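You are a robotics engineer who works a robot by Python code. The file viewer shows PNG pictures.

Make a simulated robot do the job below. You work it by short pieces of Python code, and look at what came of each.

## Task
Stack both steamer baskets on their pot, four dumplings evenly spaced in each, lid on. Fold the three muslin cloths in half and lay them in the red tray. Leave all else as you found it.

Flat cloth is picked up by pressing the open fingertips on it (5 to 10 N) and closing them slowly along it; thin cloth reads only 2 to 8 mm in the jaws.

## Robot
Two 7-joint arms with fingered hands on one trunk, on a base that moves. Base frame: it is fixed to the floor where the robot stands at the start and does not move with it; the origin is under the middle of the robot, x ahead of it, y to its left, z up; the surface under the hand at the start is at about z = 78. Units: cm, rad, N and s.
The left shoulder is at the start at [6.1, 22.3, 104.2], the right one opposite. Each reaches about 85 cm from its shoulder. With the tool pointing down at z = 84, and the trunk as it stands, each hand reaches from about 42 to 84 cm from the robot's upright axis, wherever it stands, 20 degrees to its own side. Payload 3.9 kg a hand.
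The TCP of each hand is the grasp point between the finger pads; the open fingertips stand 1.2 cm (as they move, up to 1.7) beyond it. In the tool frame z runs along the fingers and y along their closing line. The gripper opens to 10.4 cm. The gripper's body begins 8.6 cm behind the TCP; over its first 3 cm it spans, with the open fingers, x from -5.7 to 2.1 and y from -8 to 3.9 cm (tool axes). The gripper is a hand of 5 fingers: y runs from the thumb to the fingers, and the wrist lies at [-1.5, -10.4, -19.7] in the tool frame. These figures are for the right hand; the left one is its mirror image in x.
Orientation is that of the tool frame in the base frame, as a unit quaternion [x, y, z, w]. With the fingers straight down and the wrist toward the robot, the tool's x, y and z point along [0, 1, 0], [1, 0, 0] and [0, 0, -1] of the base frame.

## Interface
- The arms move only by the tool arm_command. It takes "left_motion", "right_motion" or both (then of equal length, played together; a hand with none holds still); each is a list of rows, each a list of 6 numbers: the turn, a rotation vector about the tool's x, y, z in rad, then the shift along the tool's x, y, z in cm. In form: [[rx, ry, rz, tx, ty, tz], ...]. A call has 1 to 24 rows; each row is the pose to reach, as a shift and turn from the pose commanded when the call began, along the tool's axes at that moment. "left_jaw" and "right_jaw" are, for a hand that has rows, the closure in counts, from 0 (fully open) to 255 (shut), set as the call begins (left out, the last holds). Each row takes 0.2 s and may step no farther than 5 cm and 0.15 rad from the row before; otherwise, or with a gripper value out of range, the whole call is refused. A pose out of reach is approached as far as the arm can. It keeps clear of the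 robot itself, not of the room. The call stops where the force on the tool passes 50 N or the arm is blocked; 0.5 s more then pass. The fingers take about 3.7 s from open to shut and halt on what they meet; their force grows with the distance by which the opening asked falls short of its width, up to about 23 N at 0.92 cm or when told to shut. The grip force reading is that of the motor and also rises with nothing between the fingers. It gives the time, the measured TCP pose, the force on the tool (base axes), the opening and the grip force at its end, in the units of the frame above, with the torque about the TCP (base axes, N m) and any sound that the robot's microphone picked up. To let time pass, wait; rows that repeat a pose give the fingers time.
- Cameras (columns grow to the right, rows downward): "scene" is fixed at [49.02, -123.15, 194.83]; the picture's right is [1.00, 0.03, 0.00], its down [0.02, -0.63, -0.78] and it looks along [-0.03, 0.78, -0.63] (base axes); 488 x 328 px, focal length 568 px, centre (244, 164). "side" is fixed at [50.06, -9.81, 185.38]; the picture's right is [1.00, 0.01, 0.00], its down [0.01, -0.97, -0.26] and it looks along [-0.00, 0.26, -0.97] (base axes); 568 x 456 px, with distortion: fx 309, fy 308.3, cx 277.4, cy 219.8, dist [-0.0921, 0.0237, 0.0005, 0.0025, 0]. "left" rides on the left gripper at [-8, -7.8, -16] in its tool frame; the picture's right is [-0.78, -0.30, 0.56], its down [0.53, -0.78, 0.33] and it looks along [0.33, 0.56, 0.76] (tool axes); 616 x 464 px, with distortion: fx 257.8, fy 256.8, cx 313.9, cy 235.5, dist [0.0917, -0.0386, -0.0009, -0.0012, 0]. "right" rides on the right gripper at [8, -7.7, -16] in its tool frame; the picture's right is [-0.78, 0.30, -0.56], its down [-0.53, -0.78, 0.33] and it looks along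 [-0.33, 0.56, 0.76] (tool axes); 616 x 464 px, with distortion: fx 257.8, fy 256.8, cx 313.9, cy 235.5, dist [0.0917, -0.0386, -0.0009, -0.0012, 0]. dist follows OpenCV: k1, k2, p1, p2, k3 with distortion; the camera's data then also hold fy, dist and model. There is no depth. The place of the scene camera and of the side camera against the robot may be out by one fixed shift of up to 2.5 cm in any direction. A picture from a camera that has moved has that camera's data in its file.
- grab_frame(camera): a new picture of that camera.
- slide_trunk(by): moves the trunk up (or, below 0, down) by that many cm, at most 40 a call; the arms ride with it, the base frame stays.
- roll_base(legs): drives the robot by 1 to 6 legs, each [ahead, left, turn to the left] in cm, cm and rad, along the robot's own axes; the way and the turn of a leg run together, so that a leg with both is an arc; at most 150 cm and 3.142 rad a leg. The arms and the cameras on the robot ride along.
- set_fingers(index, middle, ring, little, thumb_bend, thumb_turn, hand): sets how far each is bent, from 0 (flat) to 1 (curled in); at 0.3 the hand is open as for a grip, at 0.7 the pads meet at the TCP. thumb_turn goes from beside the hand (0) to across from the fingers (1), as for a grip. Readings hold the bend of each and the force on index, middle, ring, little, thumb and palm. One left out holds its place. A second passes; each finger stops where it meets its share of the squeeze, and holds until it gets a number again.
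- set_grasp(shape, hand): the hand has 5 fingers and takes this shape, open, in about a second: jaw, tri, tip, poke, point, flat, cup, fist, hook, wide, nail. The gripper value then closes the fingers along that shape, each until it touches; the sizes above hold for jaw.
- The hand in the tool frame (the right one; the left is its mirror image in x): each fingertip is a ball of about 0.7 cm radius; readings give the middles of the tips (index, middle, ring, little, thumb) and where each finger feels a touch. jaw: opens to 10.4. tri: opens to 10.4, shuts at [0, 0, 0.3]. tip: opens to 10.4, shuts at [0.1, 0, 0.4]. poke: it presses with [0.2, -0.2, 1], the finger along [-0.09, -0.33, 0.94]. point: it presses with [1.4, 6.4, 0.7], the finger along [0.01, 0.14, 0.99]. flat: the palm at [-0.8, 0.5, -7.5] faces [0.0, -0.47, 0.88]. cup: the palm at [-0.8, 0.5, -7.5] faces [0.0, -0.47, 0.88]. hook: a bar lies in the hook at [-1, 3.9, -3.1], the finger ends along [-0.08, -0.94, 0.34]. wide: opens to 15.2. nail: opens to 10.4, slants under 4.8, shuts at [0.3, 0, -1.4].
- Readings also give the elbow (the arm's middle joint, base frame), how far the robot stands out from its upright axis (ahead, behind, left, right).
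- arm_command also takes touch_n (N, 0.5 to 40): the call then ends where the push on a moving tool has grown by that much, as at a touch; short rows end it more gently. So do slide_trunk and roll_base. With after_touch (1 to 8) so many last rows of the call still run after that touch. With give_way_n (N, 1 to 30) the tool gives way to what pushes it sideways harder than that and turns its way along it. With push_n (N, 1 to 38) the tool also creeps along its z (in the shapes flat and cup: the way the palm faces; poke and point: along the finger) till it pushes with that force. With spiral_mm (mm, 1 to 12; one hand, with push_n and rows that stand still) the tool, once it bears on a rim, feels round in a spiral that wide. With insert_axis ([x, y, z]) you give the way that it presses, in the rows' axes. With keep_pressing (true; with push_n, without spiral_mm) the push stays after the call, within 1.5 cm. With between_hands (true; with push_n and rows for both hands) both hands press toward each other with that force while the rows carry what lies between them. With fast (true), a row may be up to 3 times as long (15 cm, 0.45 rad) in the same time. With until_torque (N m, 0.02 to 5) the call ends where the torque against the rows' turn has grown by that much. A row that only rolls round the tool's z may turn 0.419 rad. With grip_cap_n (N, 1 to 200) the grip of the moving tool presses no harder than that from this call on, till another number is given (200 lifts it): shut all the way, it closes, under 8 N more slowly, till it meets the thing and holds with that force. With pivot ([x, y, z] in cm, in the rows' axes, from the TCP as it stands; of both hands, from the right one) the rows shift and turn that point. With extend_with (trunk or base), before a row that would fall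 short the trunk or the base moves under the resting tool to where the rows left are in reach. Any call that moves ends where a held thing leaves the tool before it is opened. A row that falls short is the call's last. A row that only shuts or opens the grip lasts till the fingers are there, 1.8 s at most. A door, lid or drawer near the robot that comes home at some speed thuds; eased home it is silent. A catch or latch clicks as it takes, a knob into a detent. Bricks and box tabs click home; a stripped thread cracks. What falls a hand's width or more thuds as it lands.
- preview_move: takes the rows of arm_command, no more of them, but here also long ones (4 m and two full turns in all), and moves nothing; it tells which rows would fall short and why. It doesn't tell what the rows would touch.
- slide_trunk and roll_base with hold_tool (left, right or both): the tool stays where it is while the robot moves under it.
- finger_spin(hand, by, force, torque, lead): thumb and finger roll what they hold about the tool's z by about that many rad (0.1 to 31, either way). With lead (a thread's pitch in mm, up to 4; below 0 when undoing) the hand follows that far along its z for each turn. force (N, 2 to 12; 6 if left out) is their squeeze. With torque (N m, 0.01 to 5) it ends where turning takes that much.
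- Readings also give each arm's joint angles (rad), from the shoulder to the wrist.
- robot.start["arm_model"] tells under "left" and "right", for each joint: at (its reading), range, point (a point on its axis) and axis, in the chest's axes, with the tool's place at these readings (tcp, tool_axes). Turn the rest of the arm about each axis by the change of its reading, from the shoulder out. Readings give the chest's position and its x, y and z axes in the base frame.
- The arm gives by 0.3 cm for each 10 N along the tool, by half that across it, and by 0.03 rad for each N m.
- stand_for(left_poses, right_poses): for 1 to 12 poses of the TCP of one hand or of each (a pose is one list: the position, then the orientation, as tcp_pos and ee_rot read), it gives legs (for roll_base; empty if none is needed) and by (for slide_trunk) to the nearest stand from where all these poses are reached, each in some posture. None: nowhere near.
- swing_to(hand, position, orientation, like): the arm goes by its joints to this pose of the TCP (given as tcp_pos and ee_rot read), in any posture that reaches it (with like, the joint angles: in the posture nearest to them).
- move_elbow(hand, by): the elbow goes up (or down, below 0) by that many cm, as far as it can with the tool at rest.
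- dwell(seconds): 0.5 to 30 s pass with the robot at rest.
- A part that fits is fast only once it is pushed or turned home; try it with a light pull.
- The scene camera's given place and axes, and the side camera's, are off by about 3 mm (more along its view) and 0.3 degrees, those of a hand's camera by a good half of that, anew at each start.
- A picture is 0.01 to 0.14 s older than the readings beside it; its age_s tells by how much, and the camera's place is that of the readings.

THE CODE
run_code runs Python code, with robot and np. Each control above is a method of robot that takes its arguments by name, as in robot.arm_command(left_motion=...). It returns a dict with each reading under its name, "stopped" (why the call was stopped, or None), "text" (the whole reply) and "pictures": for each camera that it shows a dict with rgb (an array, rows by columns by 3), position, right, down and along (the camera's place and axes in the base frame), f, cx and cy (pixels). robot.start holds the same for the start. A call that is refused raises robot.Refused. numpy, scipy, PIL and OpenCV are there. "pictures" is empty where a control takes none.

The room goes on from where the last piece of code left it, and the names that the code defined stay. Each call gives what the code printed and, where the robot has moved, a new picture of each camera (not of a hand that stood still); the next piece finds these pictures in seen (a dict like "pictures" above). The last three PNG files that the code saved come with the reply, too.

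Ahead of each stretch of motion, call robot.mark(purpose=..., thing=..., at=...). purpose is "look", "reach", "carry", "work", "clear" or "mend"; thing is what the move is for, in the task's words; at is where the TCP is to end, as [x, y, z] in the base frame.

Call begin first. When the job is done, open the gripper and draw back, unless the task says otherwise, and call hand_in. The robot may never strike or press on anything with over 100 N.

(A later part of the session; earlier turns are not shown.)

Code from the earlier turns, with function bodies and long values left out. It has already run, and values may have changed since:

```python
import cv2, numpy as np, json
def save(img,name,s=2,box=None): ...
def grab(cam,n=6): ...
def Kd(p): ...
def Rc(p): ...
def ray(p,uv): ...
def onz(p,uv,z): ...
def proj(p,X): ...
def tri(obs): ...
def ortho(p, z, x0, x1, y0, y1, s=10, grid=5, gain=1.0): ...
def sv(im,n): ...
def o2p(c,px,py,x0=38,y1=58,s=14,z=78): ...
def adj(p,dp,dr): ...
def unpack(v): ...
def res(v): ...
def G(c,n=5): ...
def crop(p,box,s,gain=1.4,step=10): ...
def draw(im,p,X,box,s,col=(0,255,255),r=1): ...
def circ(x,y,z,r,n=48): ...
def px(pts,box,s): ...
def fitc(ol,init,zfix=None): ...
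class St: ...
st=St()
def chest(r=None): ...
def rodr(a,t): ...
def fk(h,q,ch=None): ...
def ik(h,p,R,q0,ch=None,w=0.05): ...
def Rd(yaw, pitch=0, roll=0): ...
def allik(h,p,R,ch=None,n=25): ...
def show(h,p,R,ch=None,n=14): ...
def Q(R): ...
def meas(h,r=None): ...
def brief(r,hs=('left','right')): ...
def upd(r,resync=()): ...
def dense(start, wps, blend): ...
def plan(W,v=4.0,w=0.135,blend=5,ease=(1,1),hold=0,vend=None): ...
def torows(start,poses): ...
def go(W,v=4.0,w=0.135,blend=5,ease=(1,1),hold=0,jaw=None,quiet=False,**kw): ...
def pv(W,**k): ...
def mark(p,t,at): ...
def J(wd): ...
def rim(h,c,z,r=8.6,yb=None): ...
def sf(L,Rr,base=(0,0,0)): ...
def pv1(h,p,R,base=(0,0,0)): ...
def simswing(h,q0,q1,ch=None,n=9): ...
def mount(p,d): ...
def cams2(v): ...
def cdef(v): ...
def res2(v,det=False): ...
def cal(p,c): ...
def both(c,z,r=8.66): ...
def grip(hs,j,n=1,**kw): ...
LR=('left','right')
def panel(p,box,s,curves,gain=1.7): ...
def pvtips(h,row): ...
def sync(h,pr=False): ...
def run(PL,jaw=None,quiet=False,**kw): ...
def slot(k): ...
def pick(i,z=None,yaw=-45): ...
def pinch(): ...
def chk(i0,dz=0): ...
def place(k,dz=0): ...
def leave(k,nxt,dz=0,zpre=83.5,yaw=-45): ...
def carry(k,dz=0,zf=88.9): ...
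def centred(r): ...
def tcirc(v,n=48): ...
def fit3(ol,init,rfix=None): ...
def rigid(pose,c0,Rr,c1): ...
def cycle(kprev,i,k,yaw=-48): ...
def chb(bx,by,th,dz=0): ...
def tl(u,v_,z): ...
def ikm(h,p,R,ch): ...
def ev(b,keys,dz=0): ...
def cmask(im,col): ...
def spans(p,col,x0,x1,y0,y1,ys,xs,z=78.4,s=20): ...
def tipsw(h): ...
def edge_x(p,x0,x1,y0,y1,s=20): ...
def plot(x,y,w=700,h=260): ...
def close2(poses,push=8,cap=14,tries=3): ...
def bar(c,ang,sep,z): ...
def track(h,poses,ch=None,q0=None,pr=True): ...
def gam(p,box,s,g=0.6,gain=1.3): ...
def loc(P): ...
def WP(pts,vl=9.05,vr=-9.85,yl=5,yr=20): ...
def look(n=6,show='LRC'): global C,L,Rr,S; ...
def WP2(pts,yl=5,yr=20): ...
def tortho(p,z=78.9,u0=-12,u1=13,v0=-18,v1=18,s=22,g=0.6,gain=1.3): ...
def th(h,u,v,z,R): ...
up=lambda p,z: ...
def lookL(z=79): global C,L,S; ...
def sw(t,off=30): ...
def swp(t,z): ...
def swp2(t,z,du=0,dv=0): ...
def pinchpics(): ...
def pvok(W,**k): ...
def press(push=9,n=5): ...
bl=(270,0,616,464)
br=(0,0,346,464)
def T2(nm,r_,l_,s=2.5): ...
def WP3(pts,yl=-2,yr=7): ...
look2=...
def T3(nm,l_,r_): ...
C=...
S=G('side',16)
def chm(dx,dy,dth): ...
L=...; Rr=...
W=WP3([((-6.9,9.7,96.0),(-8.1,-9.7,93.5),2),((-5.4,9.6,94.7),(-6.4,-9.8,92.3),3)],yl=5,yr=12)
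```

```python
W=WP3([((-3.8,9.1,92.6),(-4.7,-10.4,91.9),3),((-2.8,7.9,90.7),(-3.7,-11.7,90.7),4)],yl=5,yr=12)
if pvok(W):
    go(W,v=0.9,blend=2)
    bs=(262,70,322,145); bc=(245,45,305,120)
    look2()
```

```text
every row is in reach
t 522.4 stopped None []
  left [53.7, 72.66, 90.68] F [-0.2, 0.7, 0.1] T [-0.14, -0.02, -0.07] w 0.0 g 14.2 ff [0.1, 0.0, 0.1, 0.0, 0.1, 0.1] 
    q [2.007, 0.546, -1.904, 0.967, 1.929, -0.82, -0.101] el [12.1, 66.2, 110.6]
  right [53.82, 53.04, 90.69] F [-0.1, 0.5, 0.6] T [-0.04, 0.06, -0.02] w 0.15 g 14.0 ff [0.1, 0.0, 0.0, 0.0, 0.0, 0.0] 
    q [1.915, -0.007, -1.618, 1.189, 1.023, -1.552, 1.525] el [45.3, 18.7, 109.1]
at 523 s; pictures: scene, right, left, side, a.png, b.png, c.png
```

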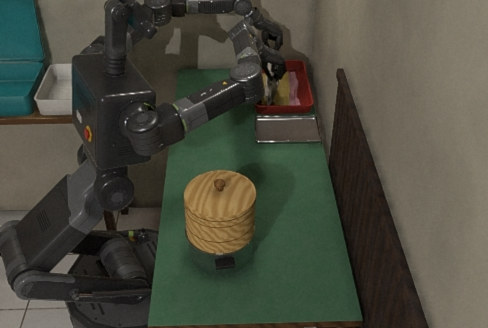

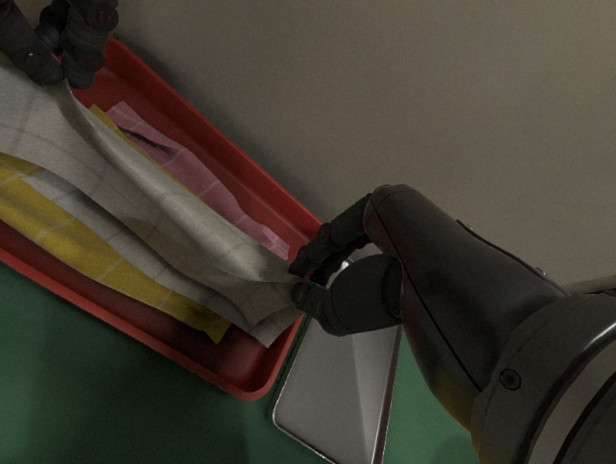

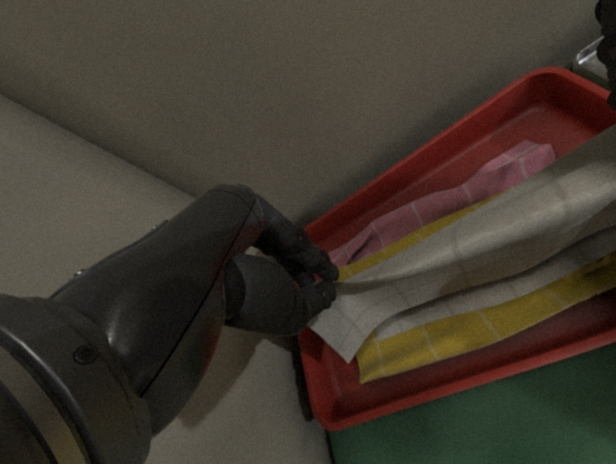

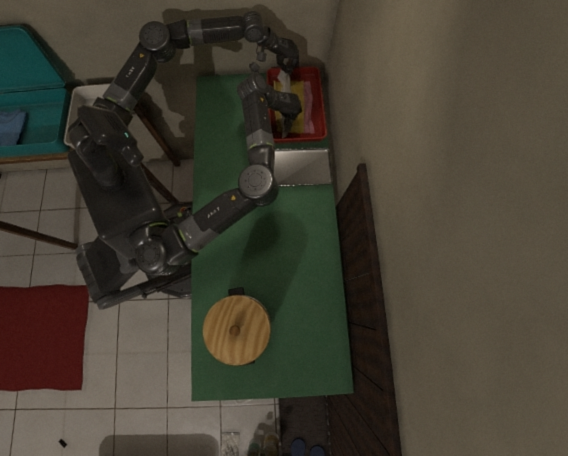

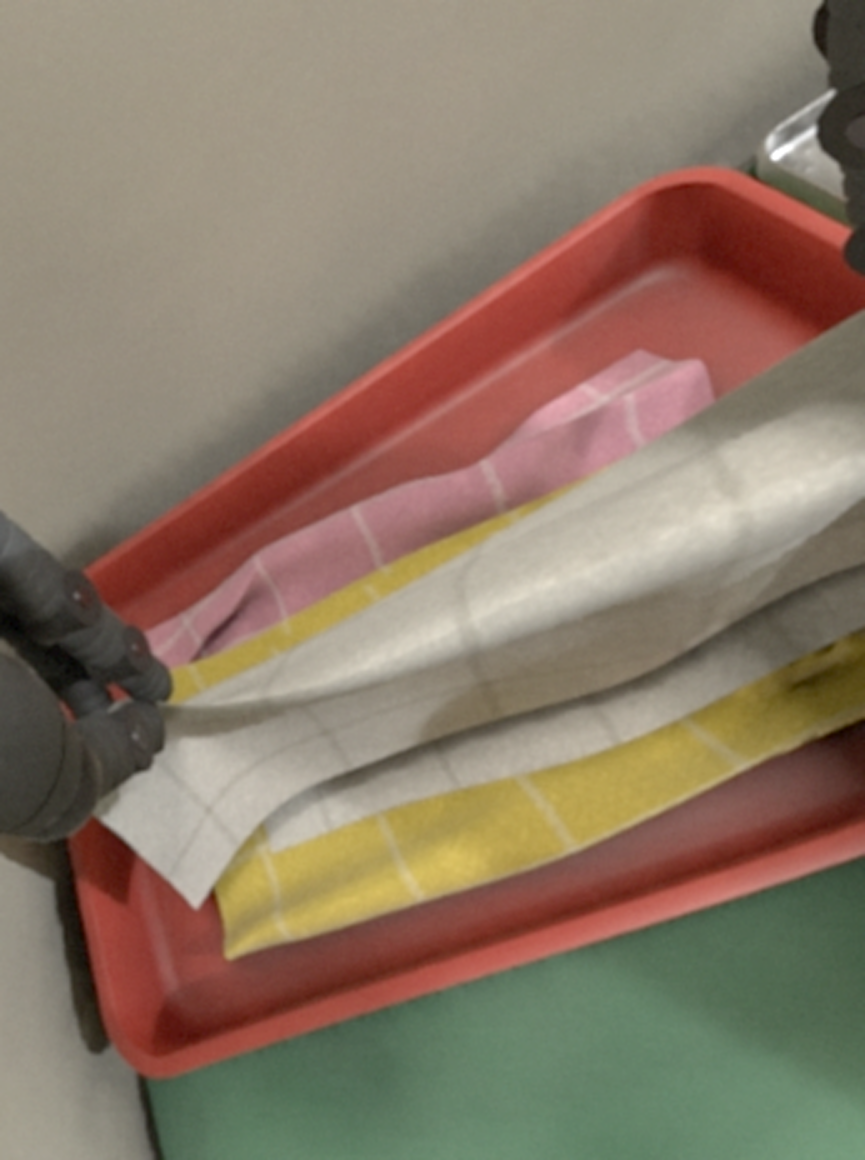

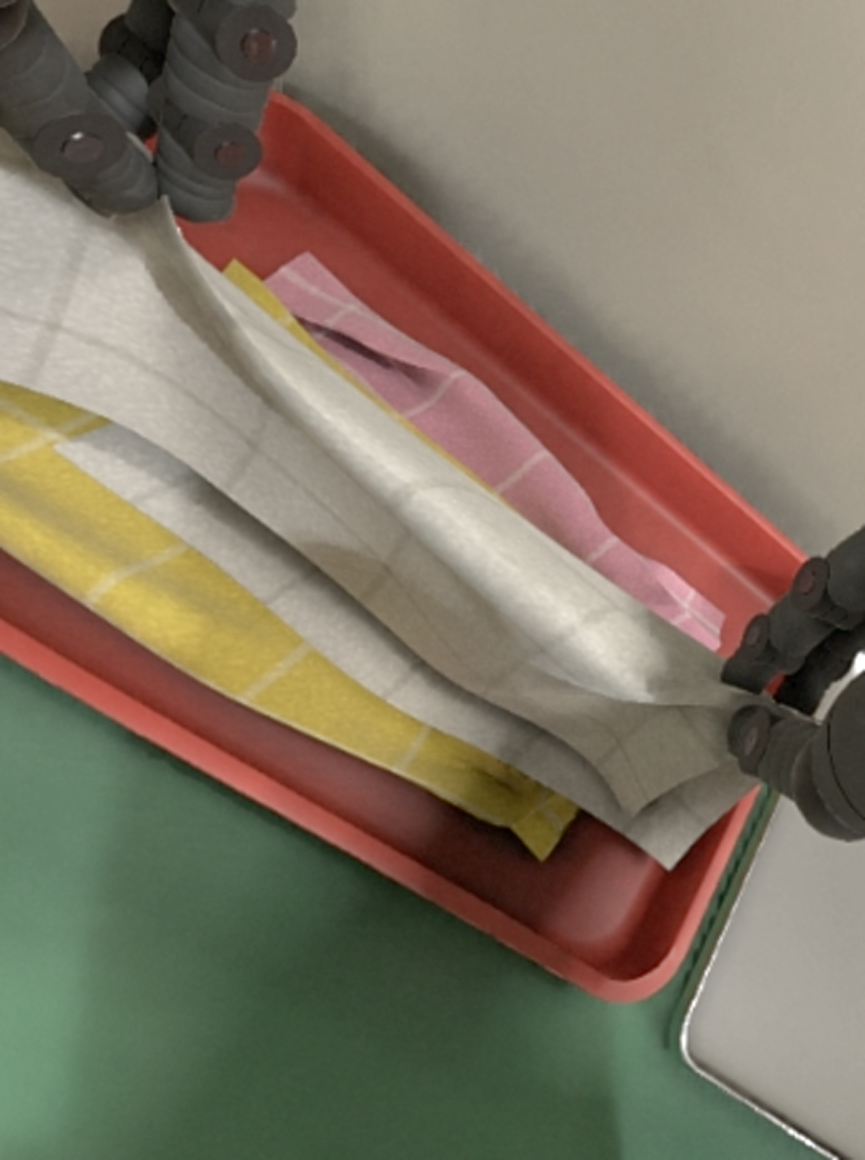

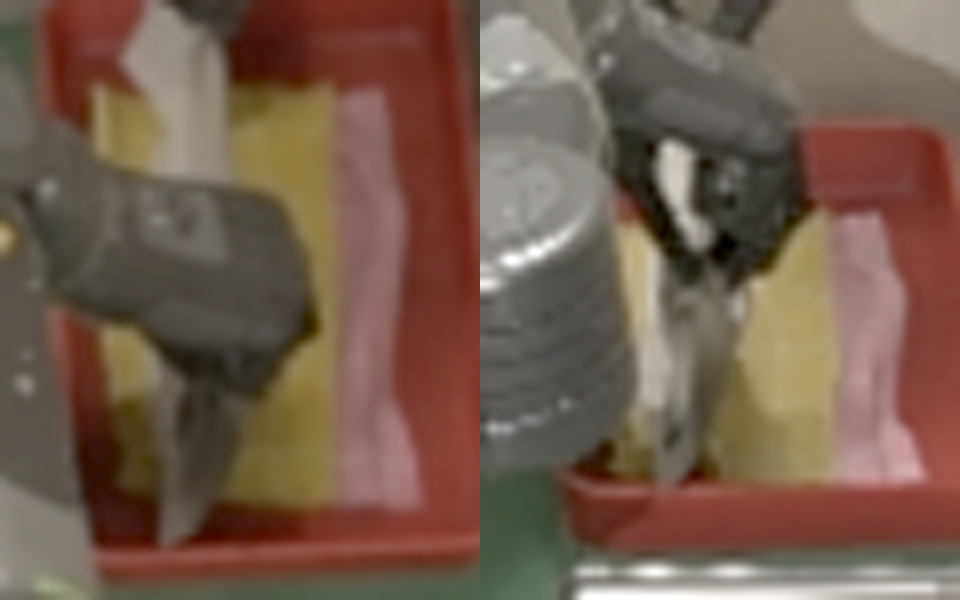

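```python
T2('B left corner',(54,447),(272,850))
T2('B s1',(132,503),(330,830))
T2('B s2',(268,603),(461,789))
T2('B s3',(385,700),(620,743))
T2('B s4',(503,763),(797,657))
T2('T s1',(30,388),(237,845))
T2('T s2',(218,488),(352,768))
T2('T s3',(360,600),(498,718))
T2('T s4',(478,700),(708,638))
for z in (80,81,82,83): print(z,'T R',loc(onz(Rr,px((634,816),br,2.5),z)),'B R',loc(onz(Rr,px((671,870),br,2.5),z)),'T L',loc(onz(L,px((198,908),bl,2.5),z)))
sv(gam(L,(290,220,470,400),6,0.7,1.8),'a.png'); sv(gam(Rr,(140,220,320,380),6,0.6,2.0),'b.png')
```

```text
B left corner [[-5.4  9.3 79.1]] 1.2
B s1 [[-5.5  6.8 79. ]] 0.4
B s2 [[-5.9  1.7 79.6]] 0.2
B s3 [[-6.3 -3.1 79.3]] 0.4
B s4 [[-6.3 -7.6 81.3]] 1.7
T s1 [[-5.4  9.4 82. ]] 0.6
T s2 [[-4.9  4.1 83.2]] 1.7
T s3 [[-4.9 -0.5 82.1]] 0.6
T s4 [[-6.  -5.5 84.6]] 4.6
80 T R [[ -4.9 -13.1  80. ]] B R [[ -5.7 -15.6  80. ]] T L [[-6.5 12.8 80. ]]
81 T R [[ -5.2 -12.8  81. ]] B R [[ -6.  -15.2  81. ]] T L [[-6.6 12.3 81. ]]
82 T R [[ -5.5 -12.5  82. ]] B R [[ -6.3 -14.8  82. ]] T L [[-6.8 11.8 82. ]]
83 T R [[ -5.9 -12.2  83. ]] B R [[ -6.6 -14.4  83. ]] T L [[-7.  11.2 83. ]]
at 523 s; pictures: a.png, b.png
```

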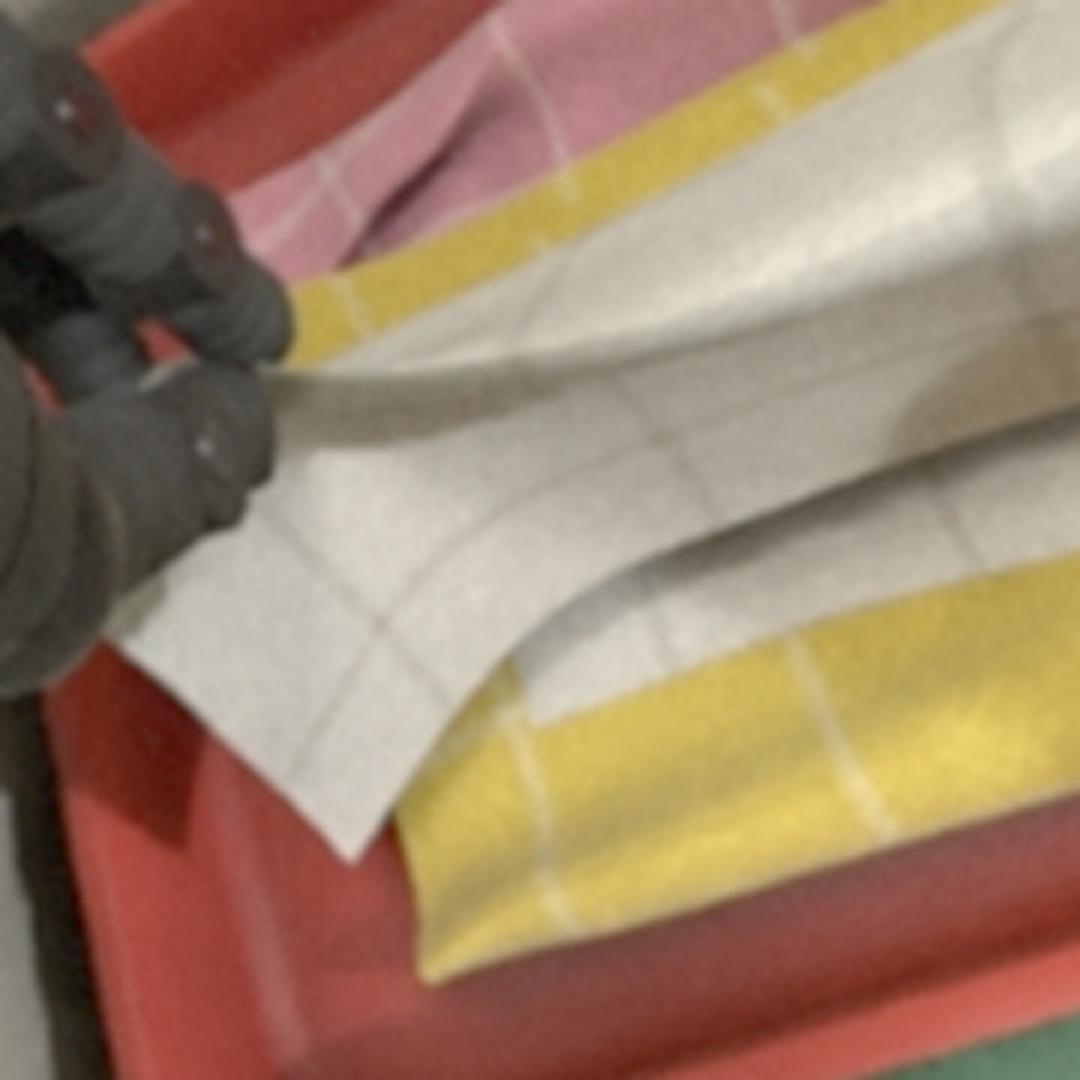

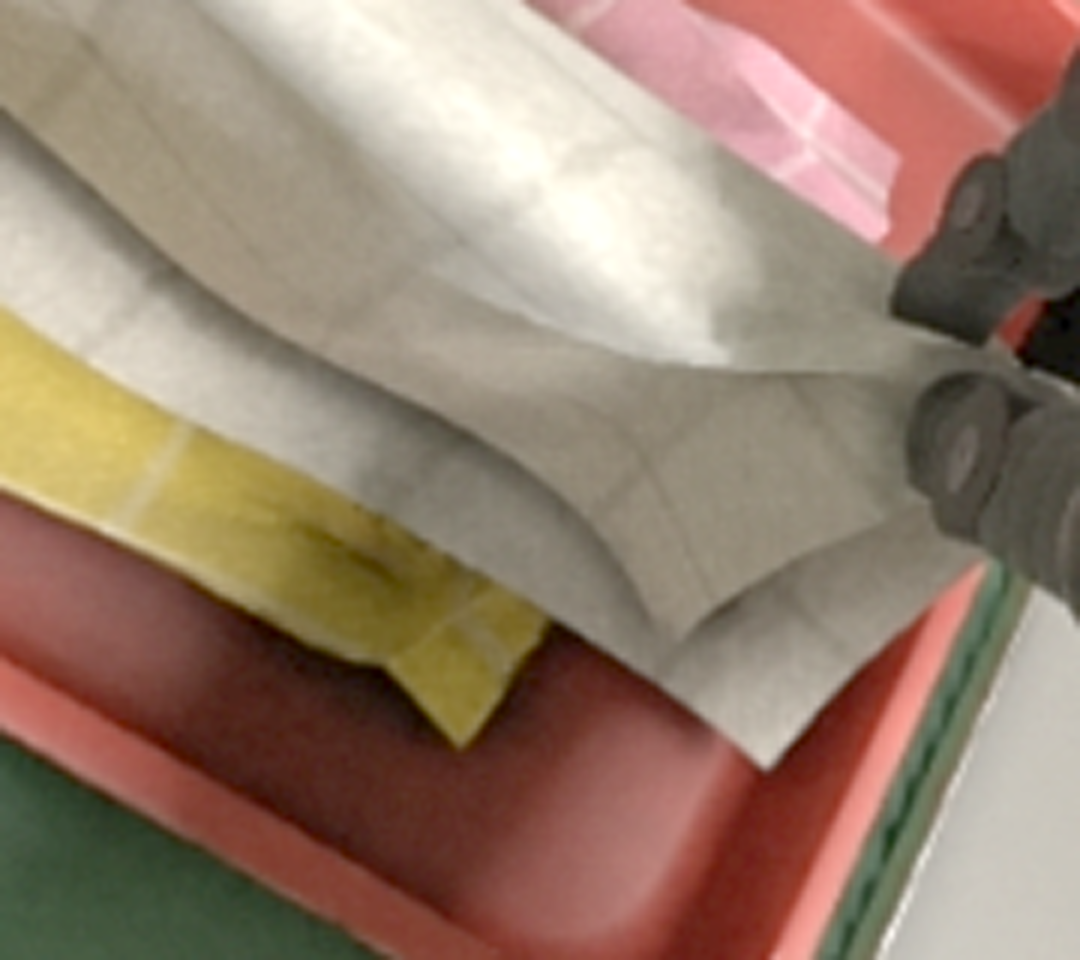

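```python
print(st.r['right'].keys() if 'right' in st.r else list(st.r.keys()))
W=WP3([((-3.6,7.8,89.8),(-5.0,-11.8,89.8),4),((-3.6,7.5,88.8),(-5.1,-12.1,88.8),4)],yl=5,yr=12)
if pvok(W):
    go(W,v=0.8,blend=2)
    look2()
```

```text
['stopped', 'text', 'clock', 'left_tcp_pos', 'left_ee_rot', 'left_contact_force', 'left_ft_torque', 'left_gripper_width', 'left_grip_force', 'left_shape', 'left_bend', 'left_finger forces', 'left_fingertips', 'left_joint angles', 'left_elbow', 'right_tcp_pos', 'right_ee_rot', 'right_contact_force', 'right_ft_torque', 'right_gripper_width', 'right_grip_force', 'right_shape', 'right_bend', 'right_finger forces', 'right_fingertips', 'right_joint angles', 'right_elbow', 'trunk travel left (down, up)', 'robot x, y, heading', 'stands out', 'chest position', 'chest axes', 'pictures', 'arm_model', "left joints allow a turn about the tool's z of", "right joints allow a turn about the tool's z of", 'left_mean force', 'left_touch', 'right_mean force', 'right_touch', 'stopped in row 8 (right hand)', 'stopped in row 4 (left hand)', 'stopped in row 5 (left hand)', 'stopped in row 7 (right hand)', 'stopped in row 5 (right hand)', 'stopped in row 3 (left hand)', 'stopped in row 10 (left hand)', 'stopped in row 3 (right hand)', 'left hand out of reach, approached as far as the arm can', 'stopped in row 6 (right hand)']
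every row is in reach
t 524.0 stopped None []
  left [52.96, 72.23, 88.82] F [-0.1, 0.5, 0.0] T [-0.14, -0.01, -0.06] w 0.0 g 14.3 ff [0.0, 0.0, 0.1, 0.0, 0.0, 0.0] 
    q [1.991, 0.579, -1.92, 1.042, 1.888, -0.775, -0.054] el [11.2, 66.8, 110.0]
  right [52.39, 52.54, 88.79] F [0.1, 1.0, 0.4] T [-0.08, 0.08, -0.03] w 0.15 g 13.8 ff [0.0, 0.0, 0.2, 0.0, 0.0, 0.1] 
    q [1.885, 0.007, -1.628, 1.264, 0.998, -1.567, 1.59] el [45.6, 18.4, 108.2]
at 524 s; pictures: scene, right, left, side, a.png, b.png, c.png
```

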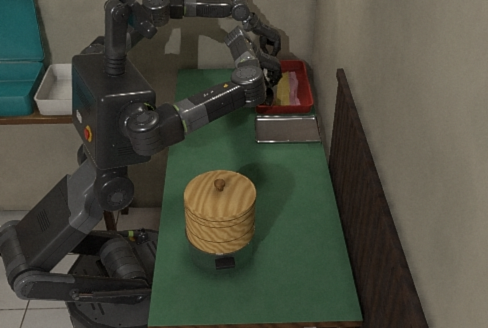

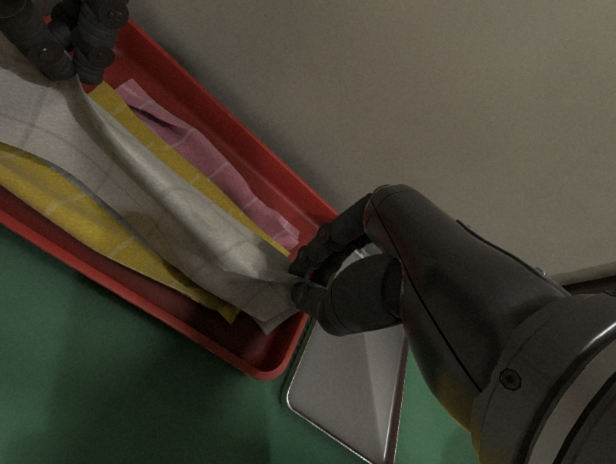

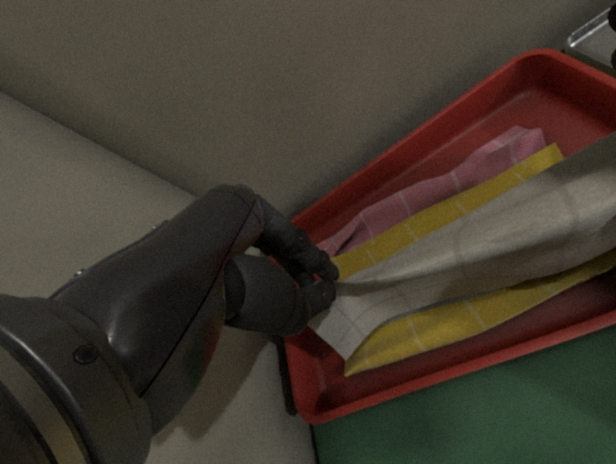

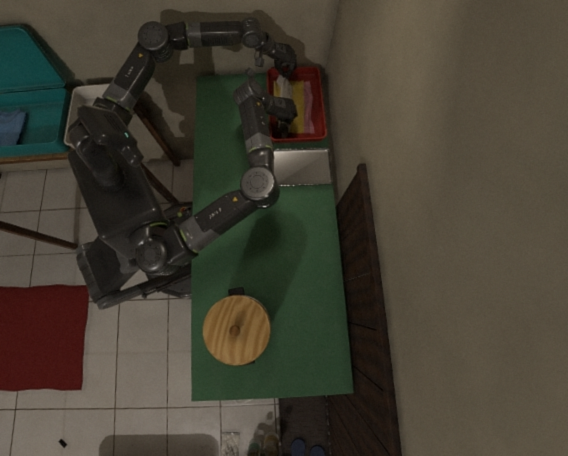

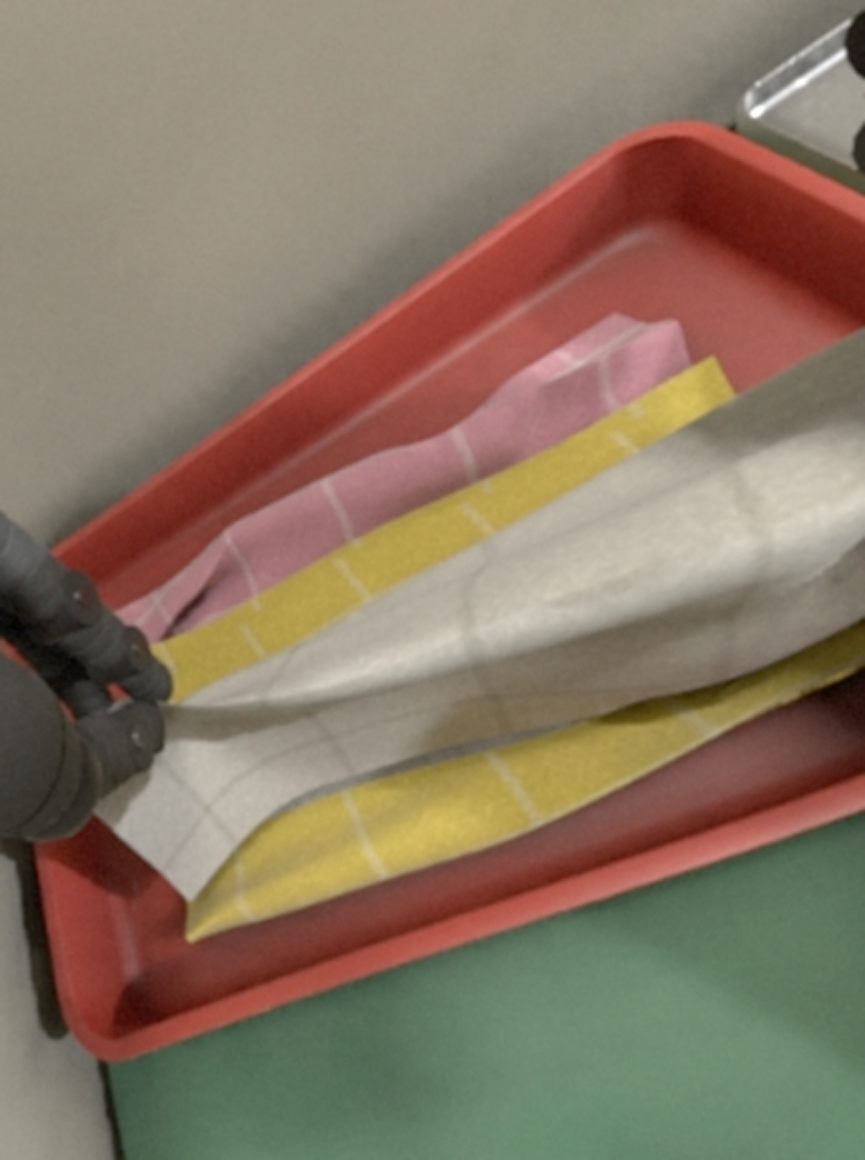

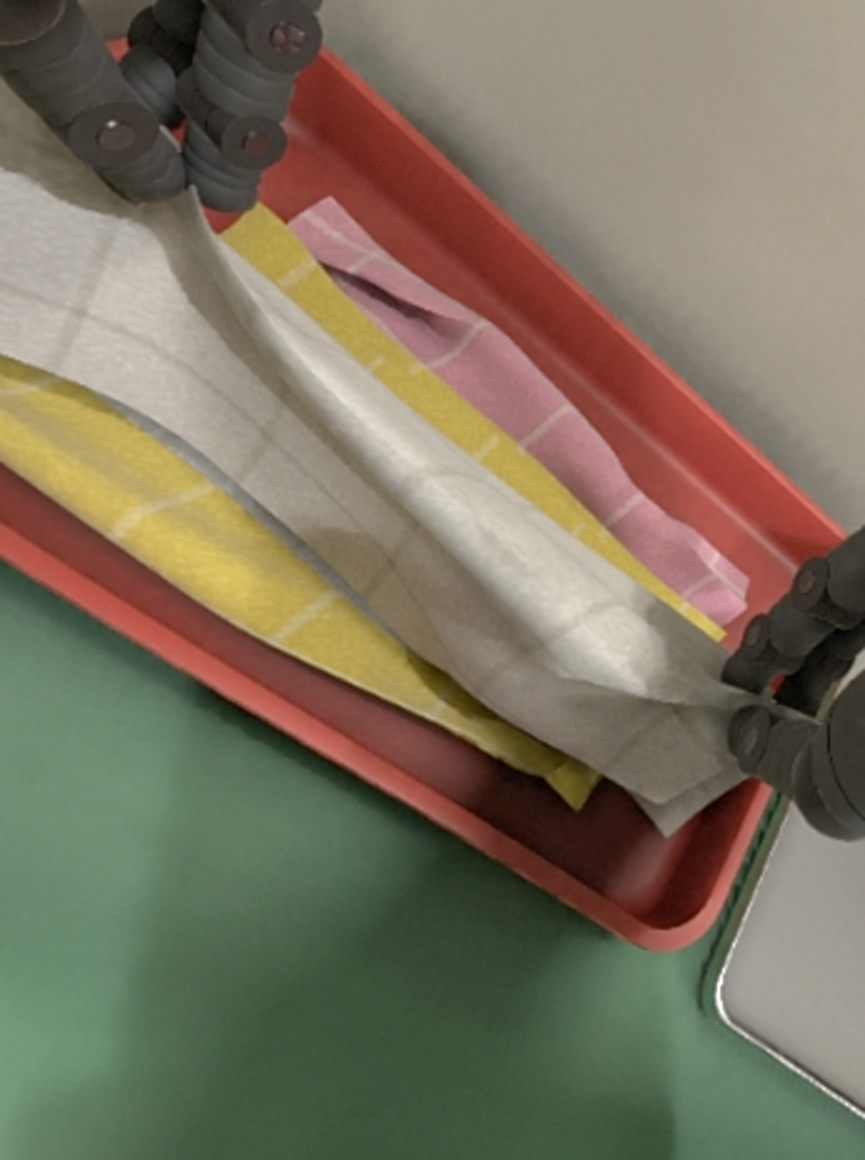

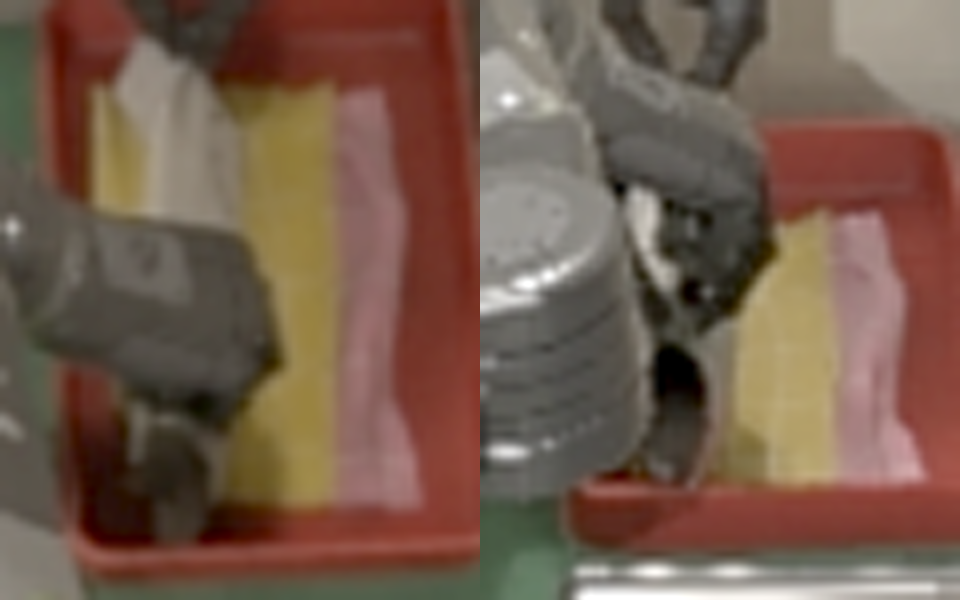

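```python
T2('T s1',(52,371),(234,844))
T2('T s2',(231,478),(357,776))
T2('T s3',(364,594),(512,730))
T2('T s4',(478,697),(728,680))
for z in (79,80,81,82): print(z,'T R',loc(onz(Rr,px((662,807),br,2.5),z)),'B R',loc(onz(Rr,px((668,837),br,2.5),z)),'T L',loc(onz(L,px((192,903),bl,2.5),z)))
print(st.r['right_fingertips'])
sv(gam(L,(320,240,520,390),6,0.7,1.8),'a.png'); sv(gam(Rr,(140,220,320,380),6,0.6,2.0),'b.png')
sv(np.hstack([gam(S,(265,105,310,145),14),gam(C,(250,75,295,115),14)]),'c.png')
```

```text
T s1 [[-6.1  9.1 80.3]] 0.7
T s2 [[-6.   3.7 81.5]] 1.3
T s3 [[-6.3 -1.  80.8]] 1.0
T s4 [[-7.4 -5.8 82.2]] 0.5
79 T R [[ -5.7 -14.   79. ]] B R [[ -6.5 -14.9  79. ]] T L [[-7.1 12.1 79. ]]
80 T R [[ -6.1 -13.7  80. ]] B R [[ -6.8 -14.5  80. ]] T L [[-7.3 11.6 80. ]]
81 T R [[ -6.4 -13.4  81. ]] B R [[ -7.2 -14.1  81. ]] T L [[-7.5 11.1 81. ]]
82 T R [[ -6.8 -13.   82. ]] B R [[ -7.5 -13.8  82. ]] T L [[-7.7 10.6 82. ]]
[[0.95, 0.52, 0.43], [-0.77, 0.81, 0.35], [-2.47, -0.49, -6.65], [-3.71, -0.62, -7.1], [0.11, -0.92, 0.2]]
at 524 s; pictures: a.png, b.png, c.png
```

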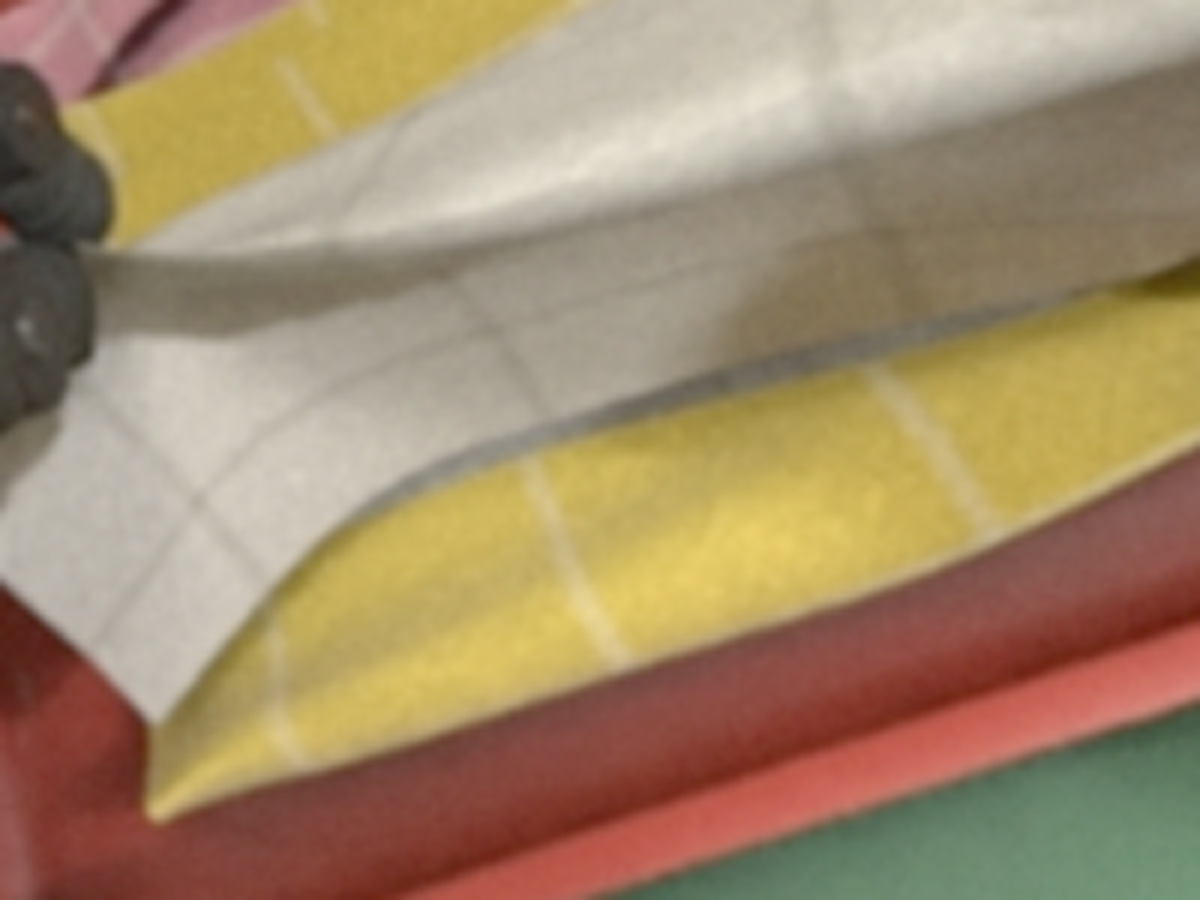

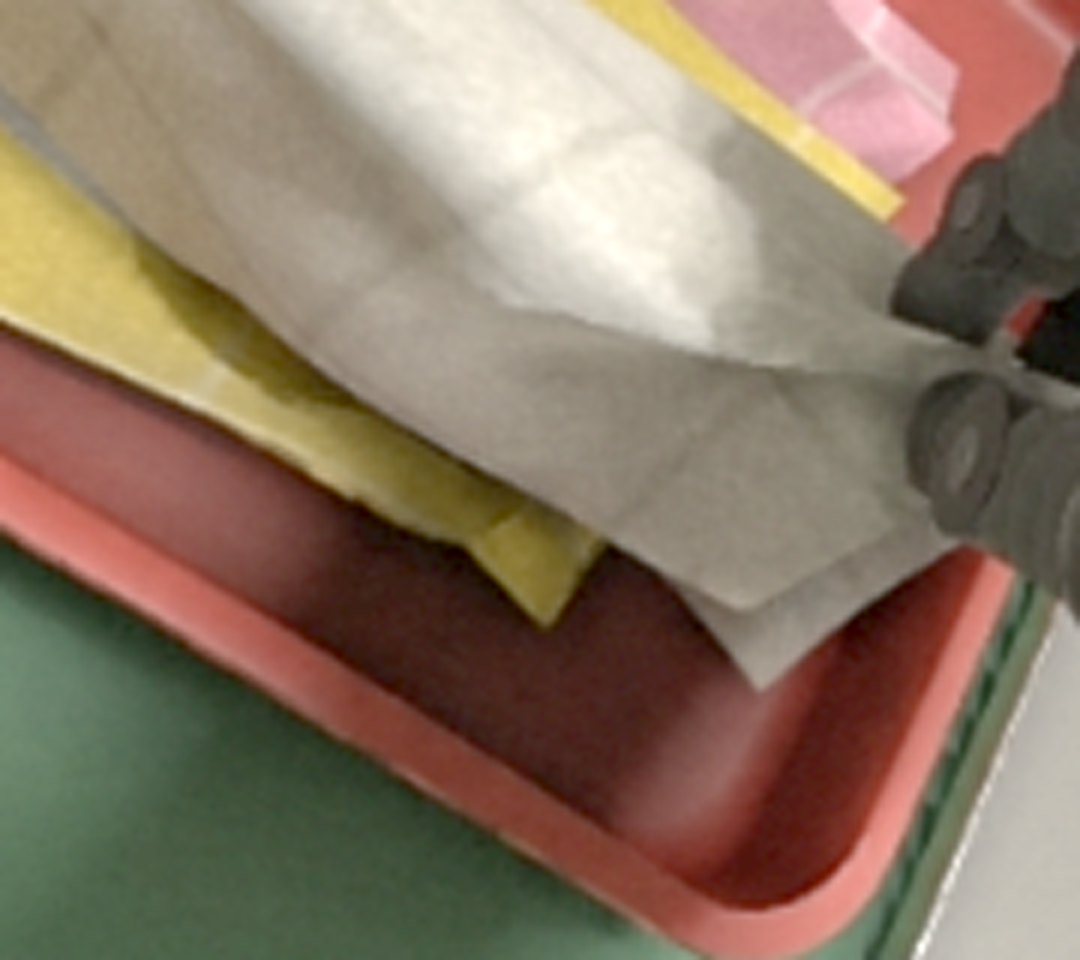

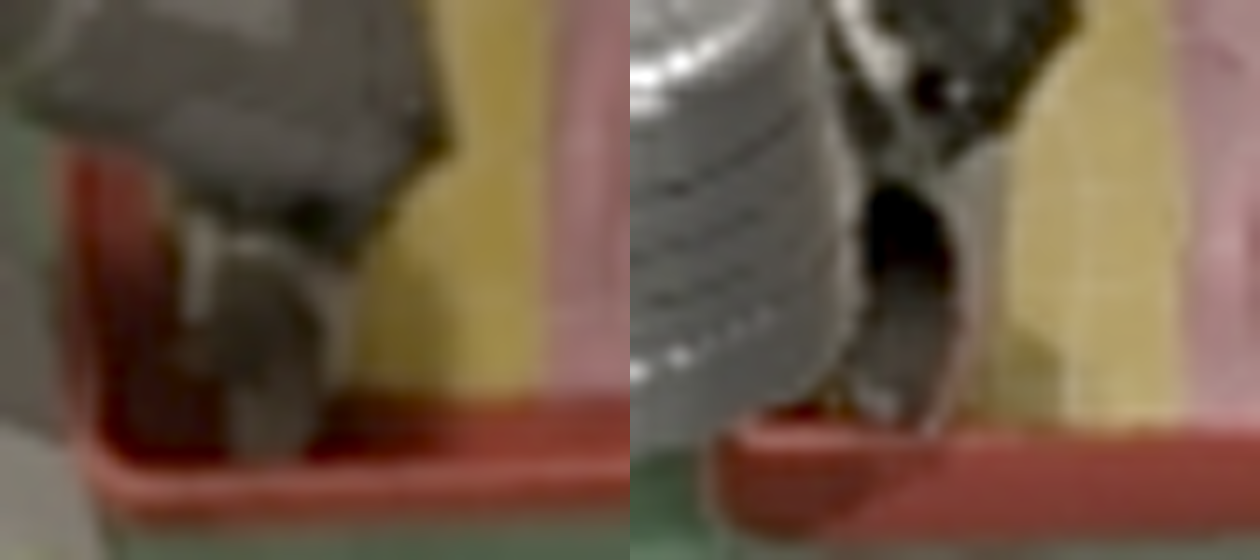

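```python
W=WP3([((-2.2,7.3,88.0),(-2.9,-12.3,88.2),5),((-0.5,7.0,86.2),(-0.7,-12.6,86.3),6)],yl=5,yr=12)
if pvok(W):
    mark('carry','white muslin cloth',tl(1.6,6.8,82.4))
    go(W,v=1.0,blend=2)
    look2()
```

```text
every row is in reach
t 526.1 stopped None []
  left [56.07, 71.89, 86.15] F [-0.1, 0.3, 0.2] T [-0.13, -0.01, -0.07] w 0.0 g 13.9 ff [0.0, 0.1, 0.0, 0.0, 0.0, 0.0] 
    q [1.902, 0.497, -1.881, 0.918, 1.892, -0.717, -0.103] el [13.9, 65.6, 107.8]
  right [56.79, 52.23, 86.31] F [-0.1, 1.0, 0.6] T [-0.09, 0.07, -0.05] w 0.15 g 14.0 ff [0.0, 0.1, 0.1, 0.1, 0.0, 0.0] 
    q [1.834, 0.038, -1.663, 1.199, 0.923, -1.47, 1.548] el [46.4, 17.6, 106.5]
at 526 s; pictures: scene, right, left, side, a.png, b.png, c.png
```

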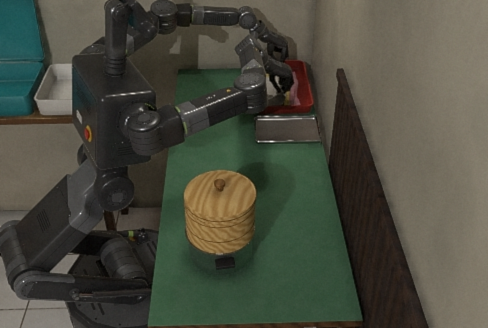

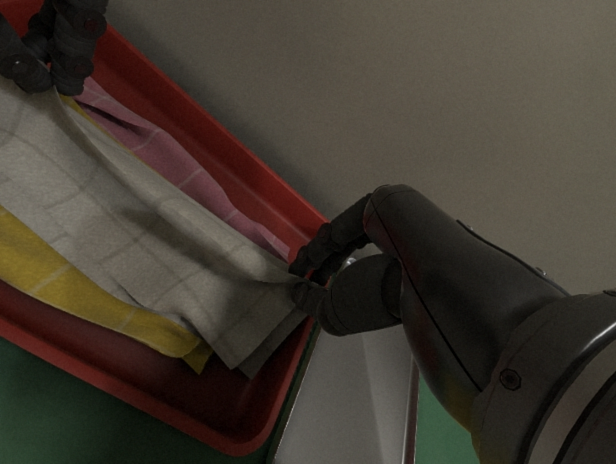

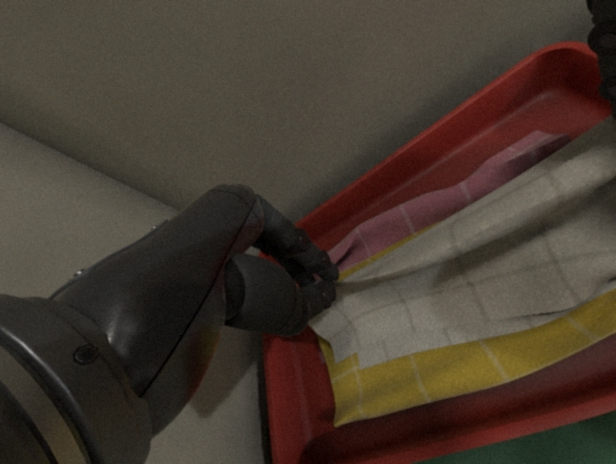

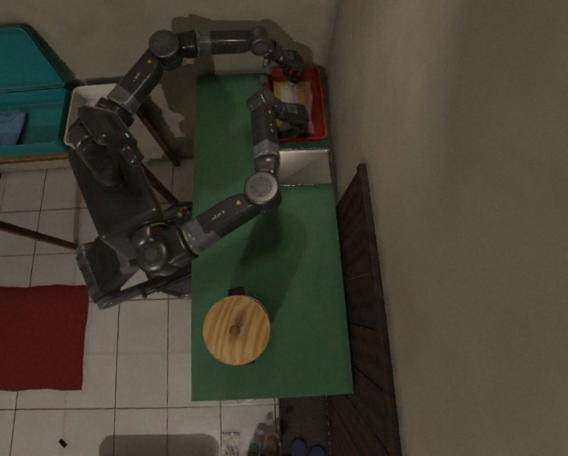

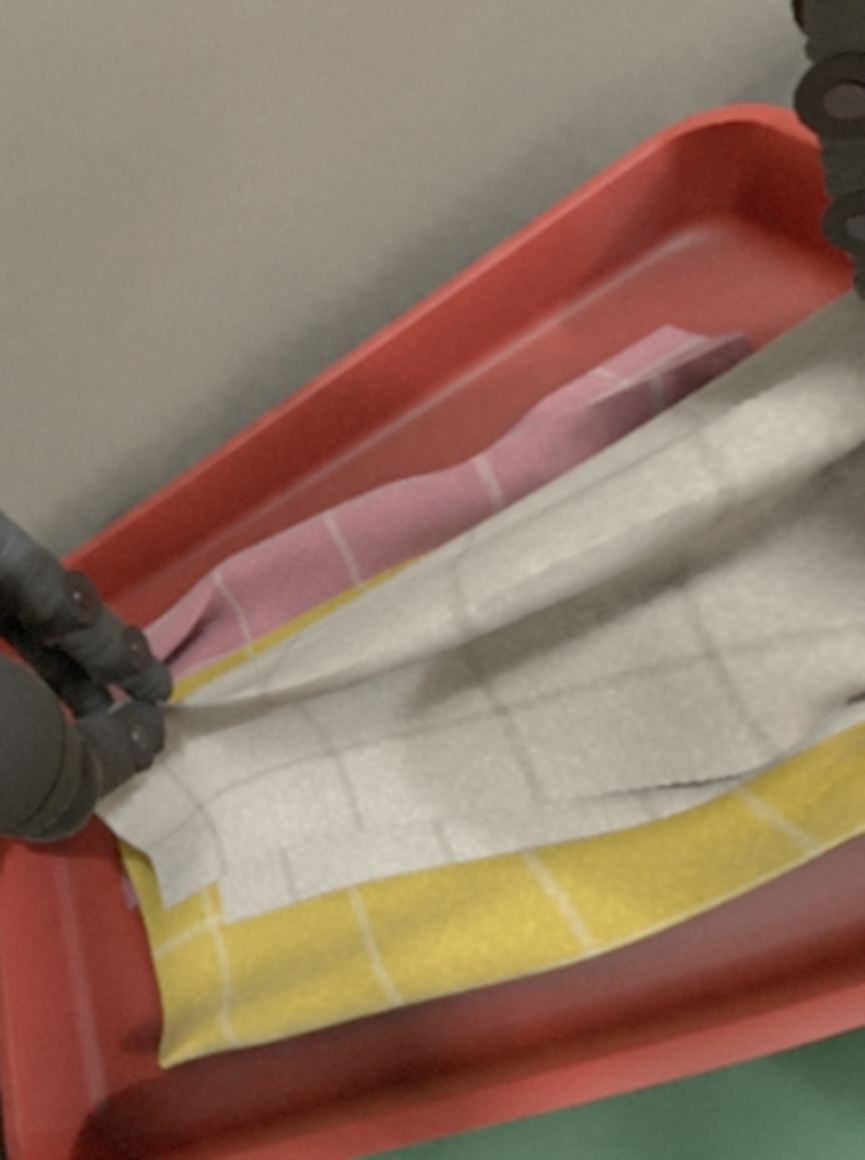

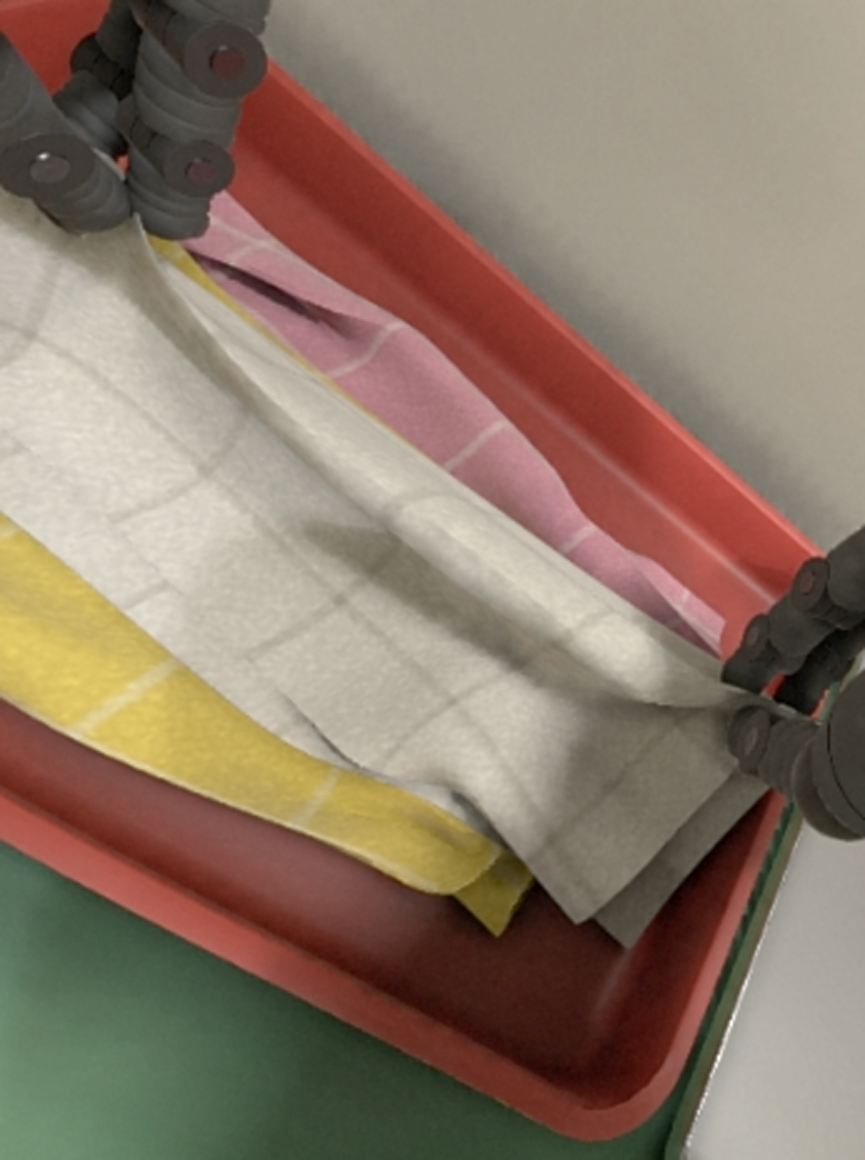

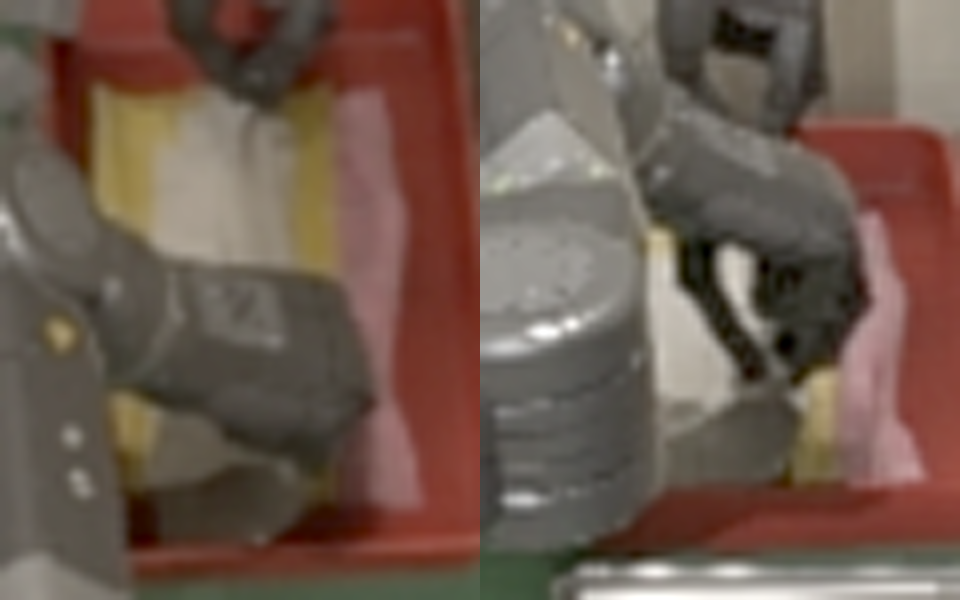

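```python
T2('T s2',(113,522),(361,829))
T2('T s3',(247,660),(541,803))
T2('T s4',(380,773),(776,752))
T2('B s2',(124,613),(453,862))
for nm,p,cam,b in [('T L',(166,908),L,bl),('B L',(225,923),L,bl),('T s1',(224,876),L,bl),('B s1',(297,902),L,bl),('T R',(577,923),Rr,br),('B R',(627,950),Rr,br)]:
    print(nm,[loc(onz(cam,px(p,b,2.5),z))[0].tolist() for z in (79.5,80.5)])
sv(np.hstack([tortho(L,80,-11,10,-17,15,s=20),tortho(Rr,80,-11,10,-17,15,s=20)]),'a.png')
```

```text
T s2 [[-4.3  3.7 79.2]] 0.7
T s3 [[-5.3 -1.1 79.2]] 0.9
T s4 [[-6.2 -5.7 80.5]] 1.2
B s2 [[-5.8  1.8 78.8]] 0.7
T L [[-4.3, 11.0, 79.5], [-4.6, 10.4, 80.5]]
B L [[-5.4, 9.0, 79.5], [-5.6, 8.5, 80.5]]
T s1 [[-4.1, 8.5, 79.5], [-4.3, 8.0, 80.5]]
B s1 [[-5.5, 6.4, 79.5], [-5.7, 6.0, 80.5]]
T R [[-6.5, -12.9, 79.5], [-6.7, -12.6, 80.5]]
B R [[-6.4, -14.8, 79.5], [-6.6, -14.4, 80.5]]
at 526 s; pictures: a.png
```

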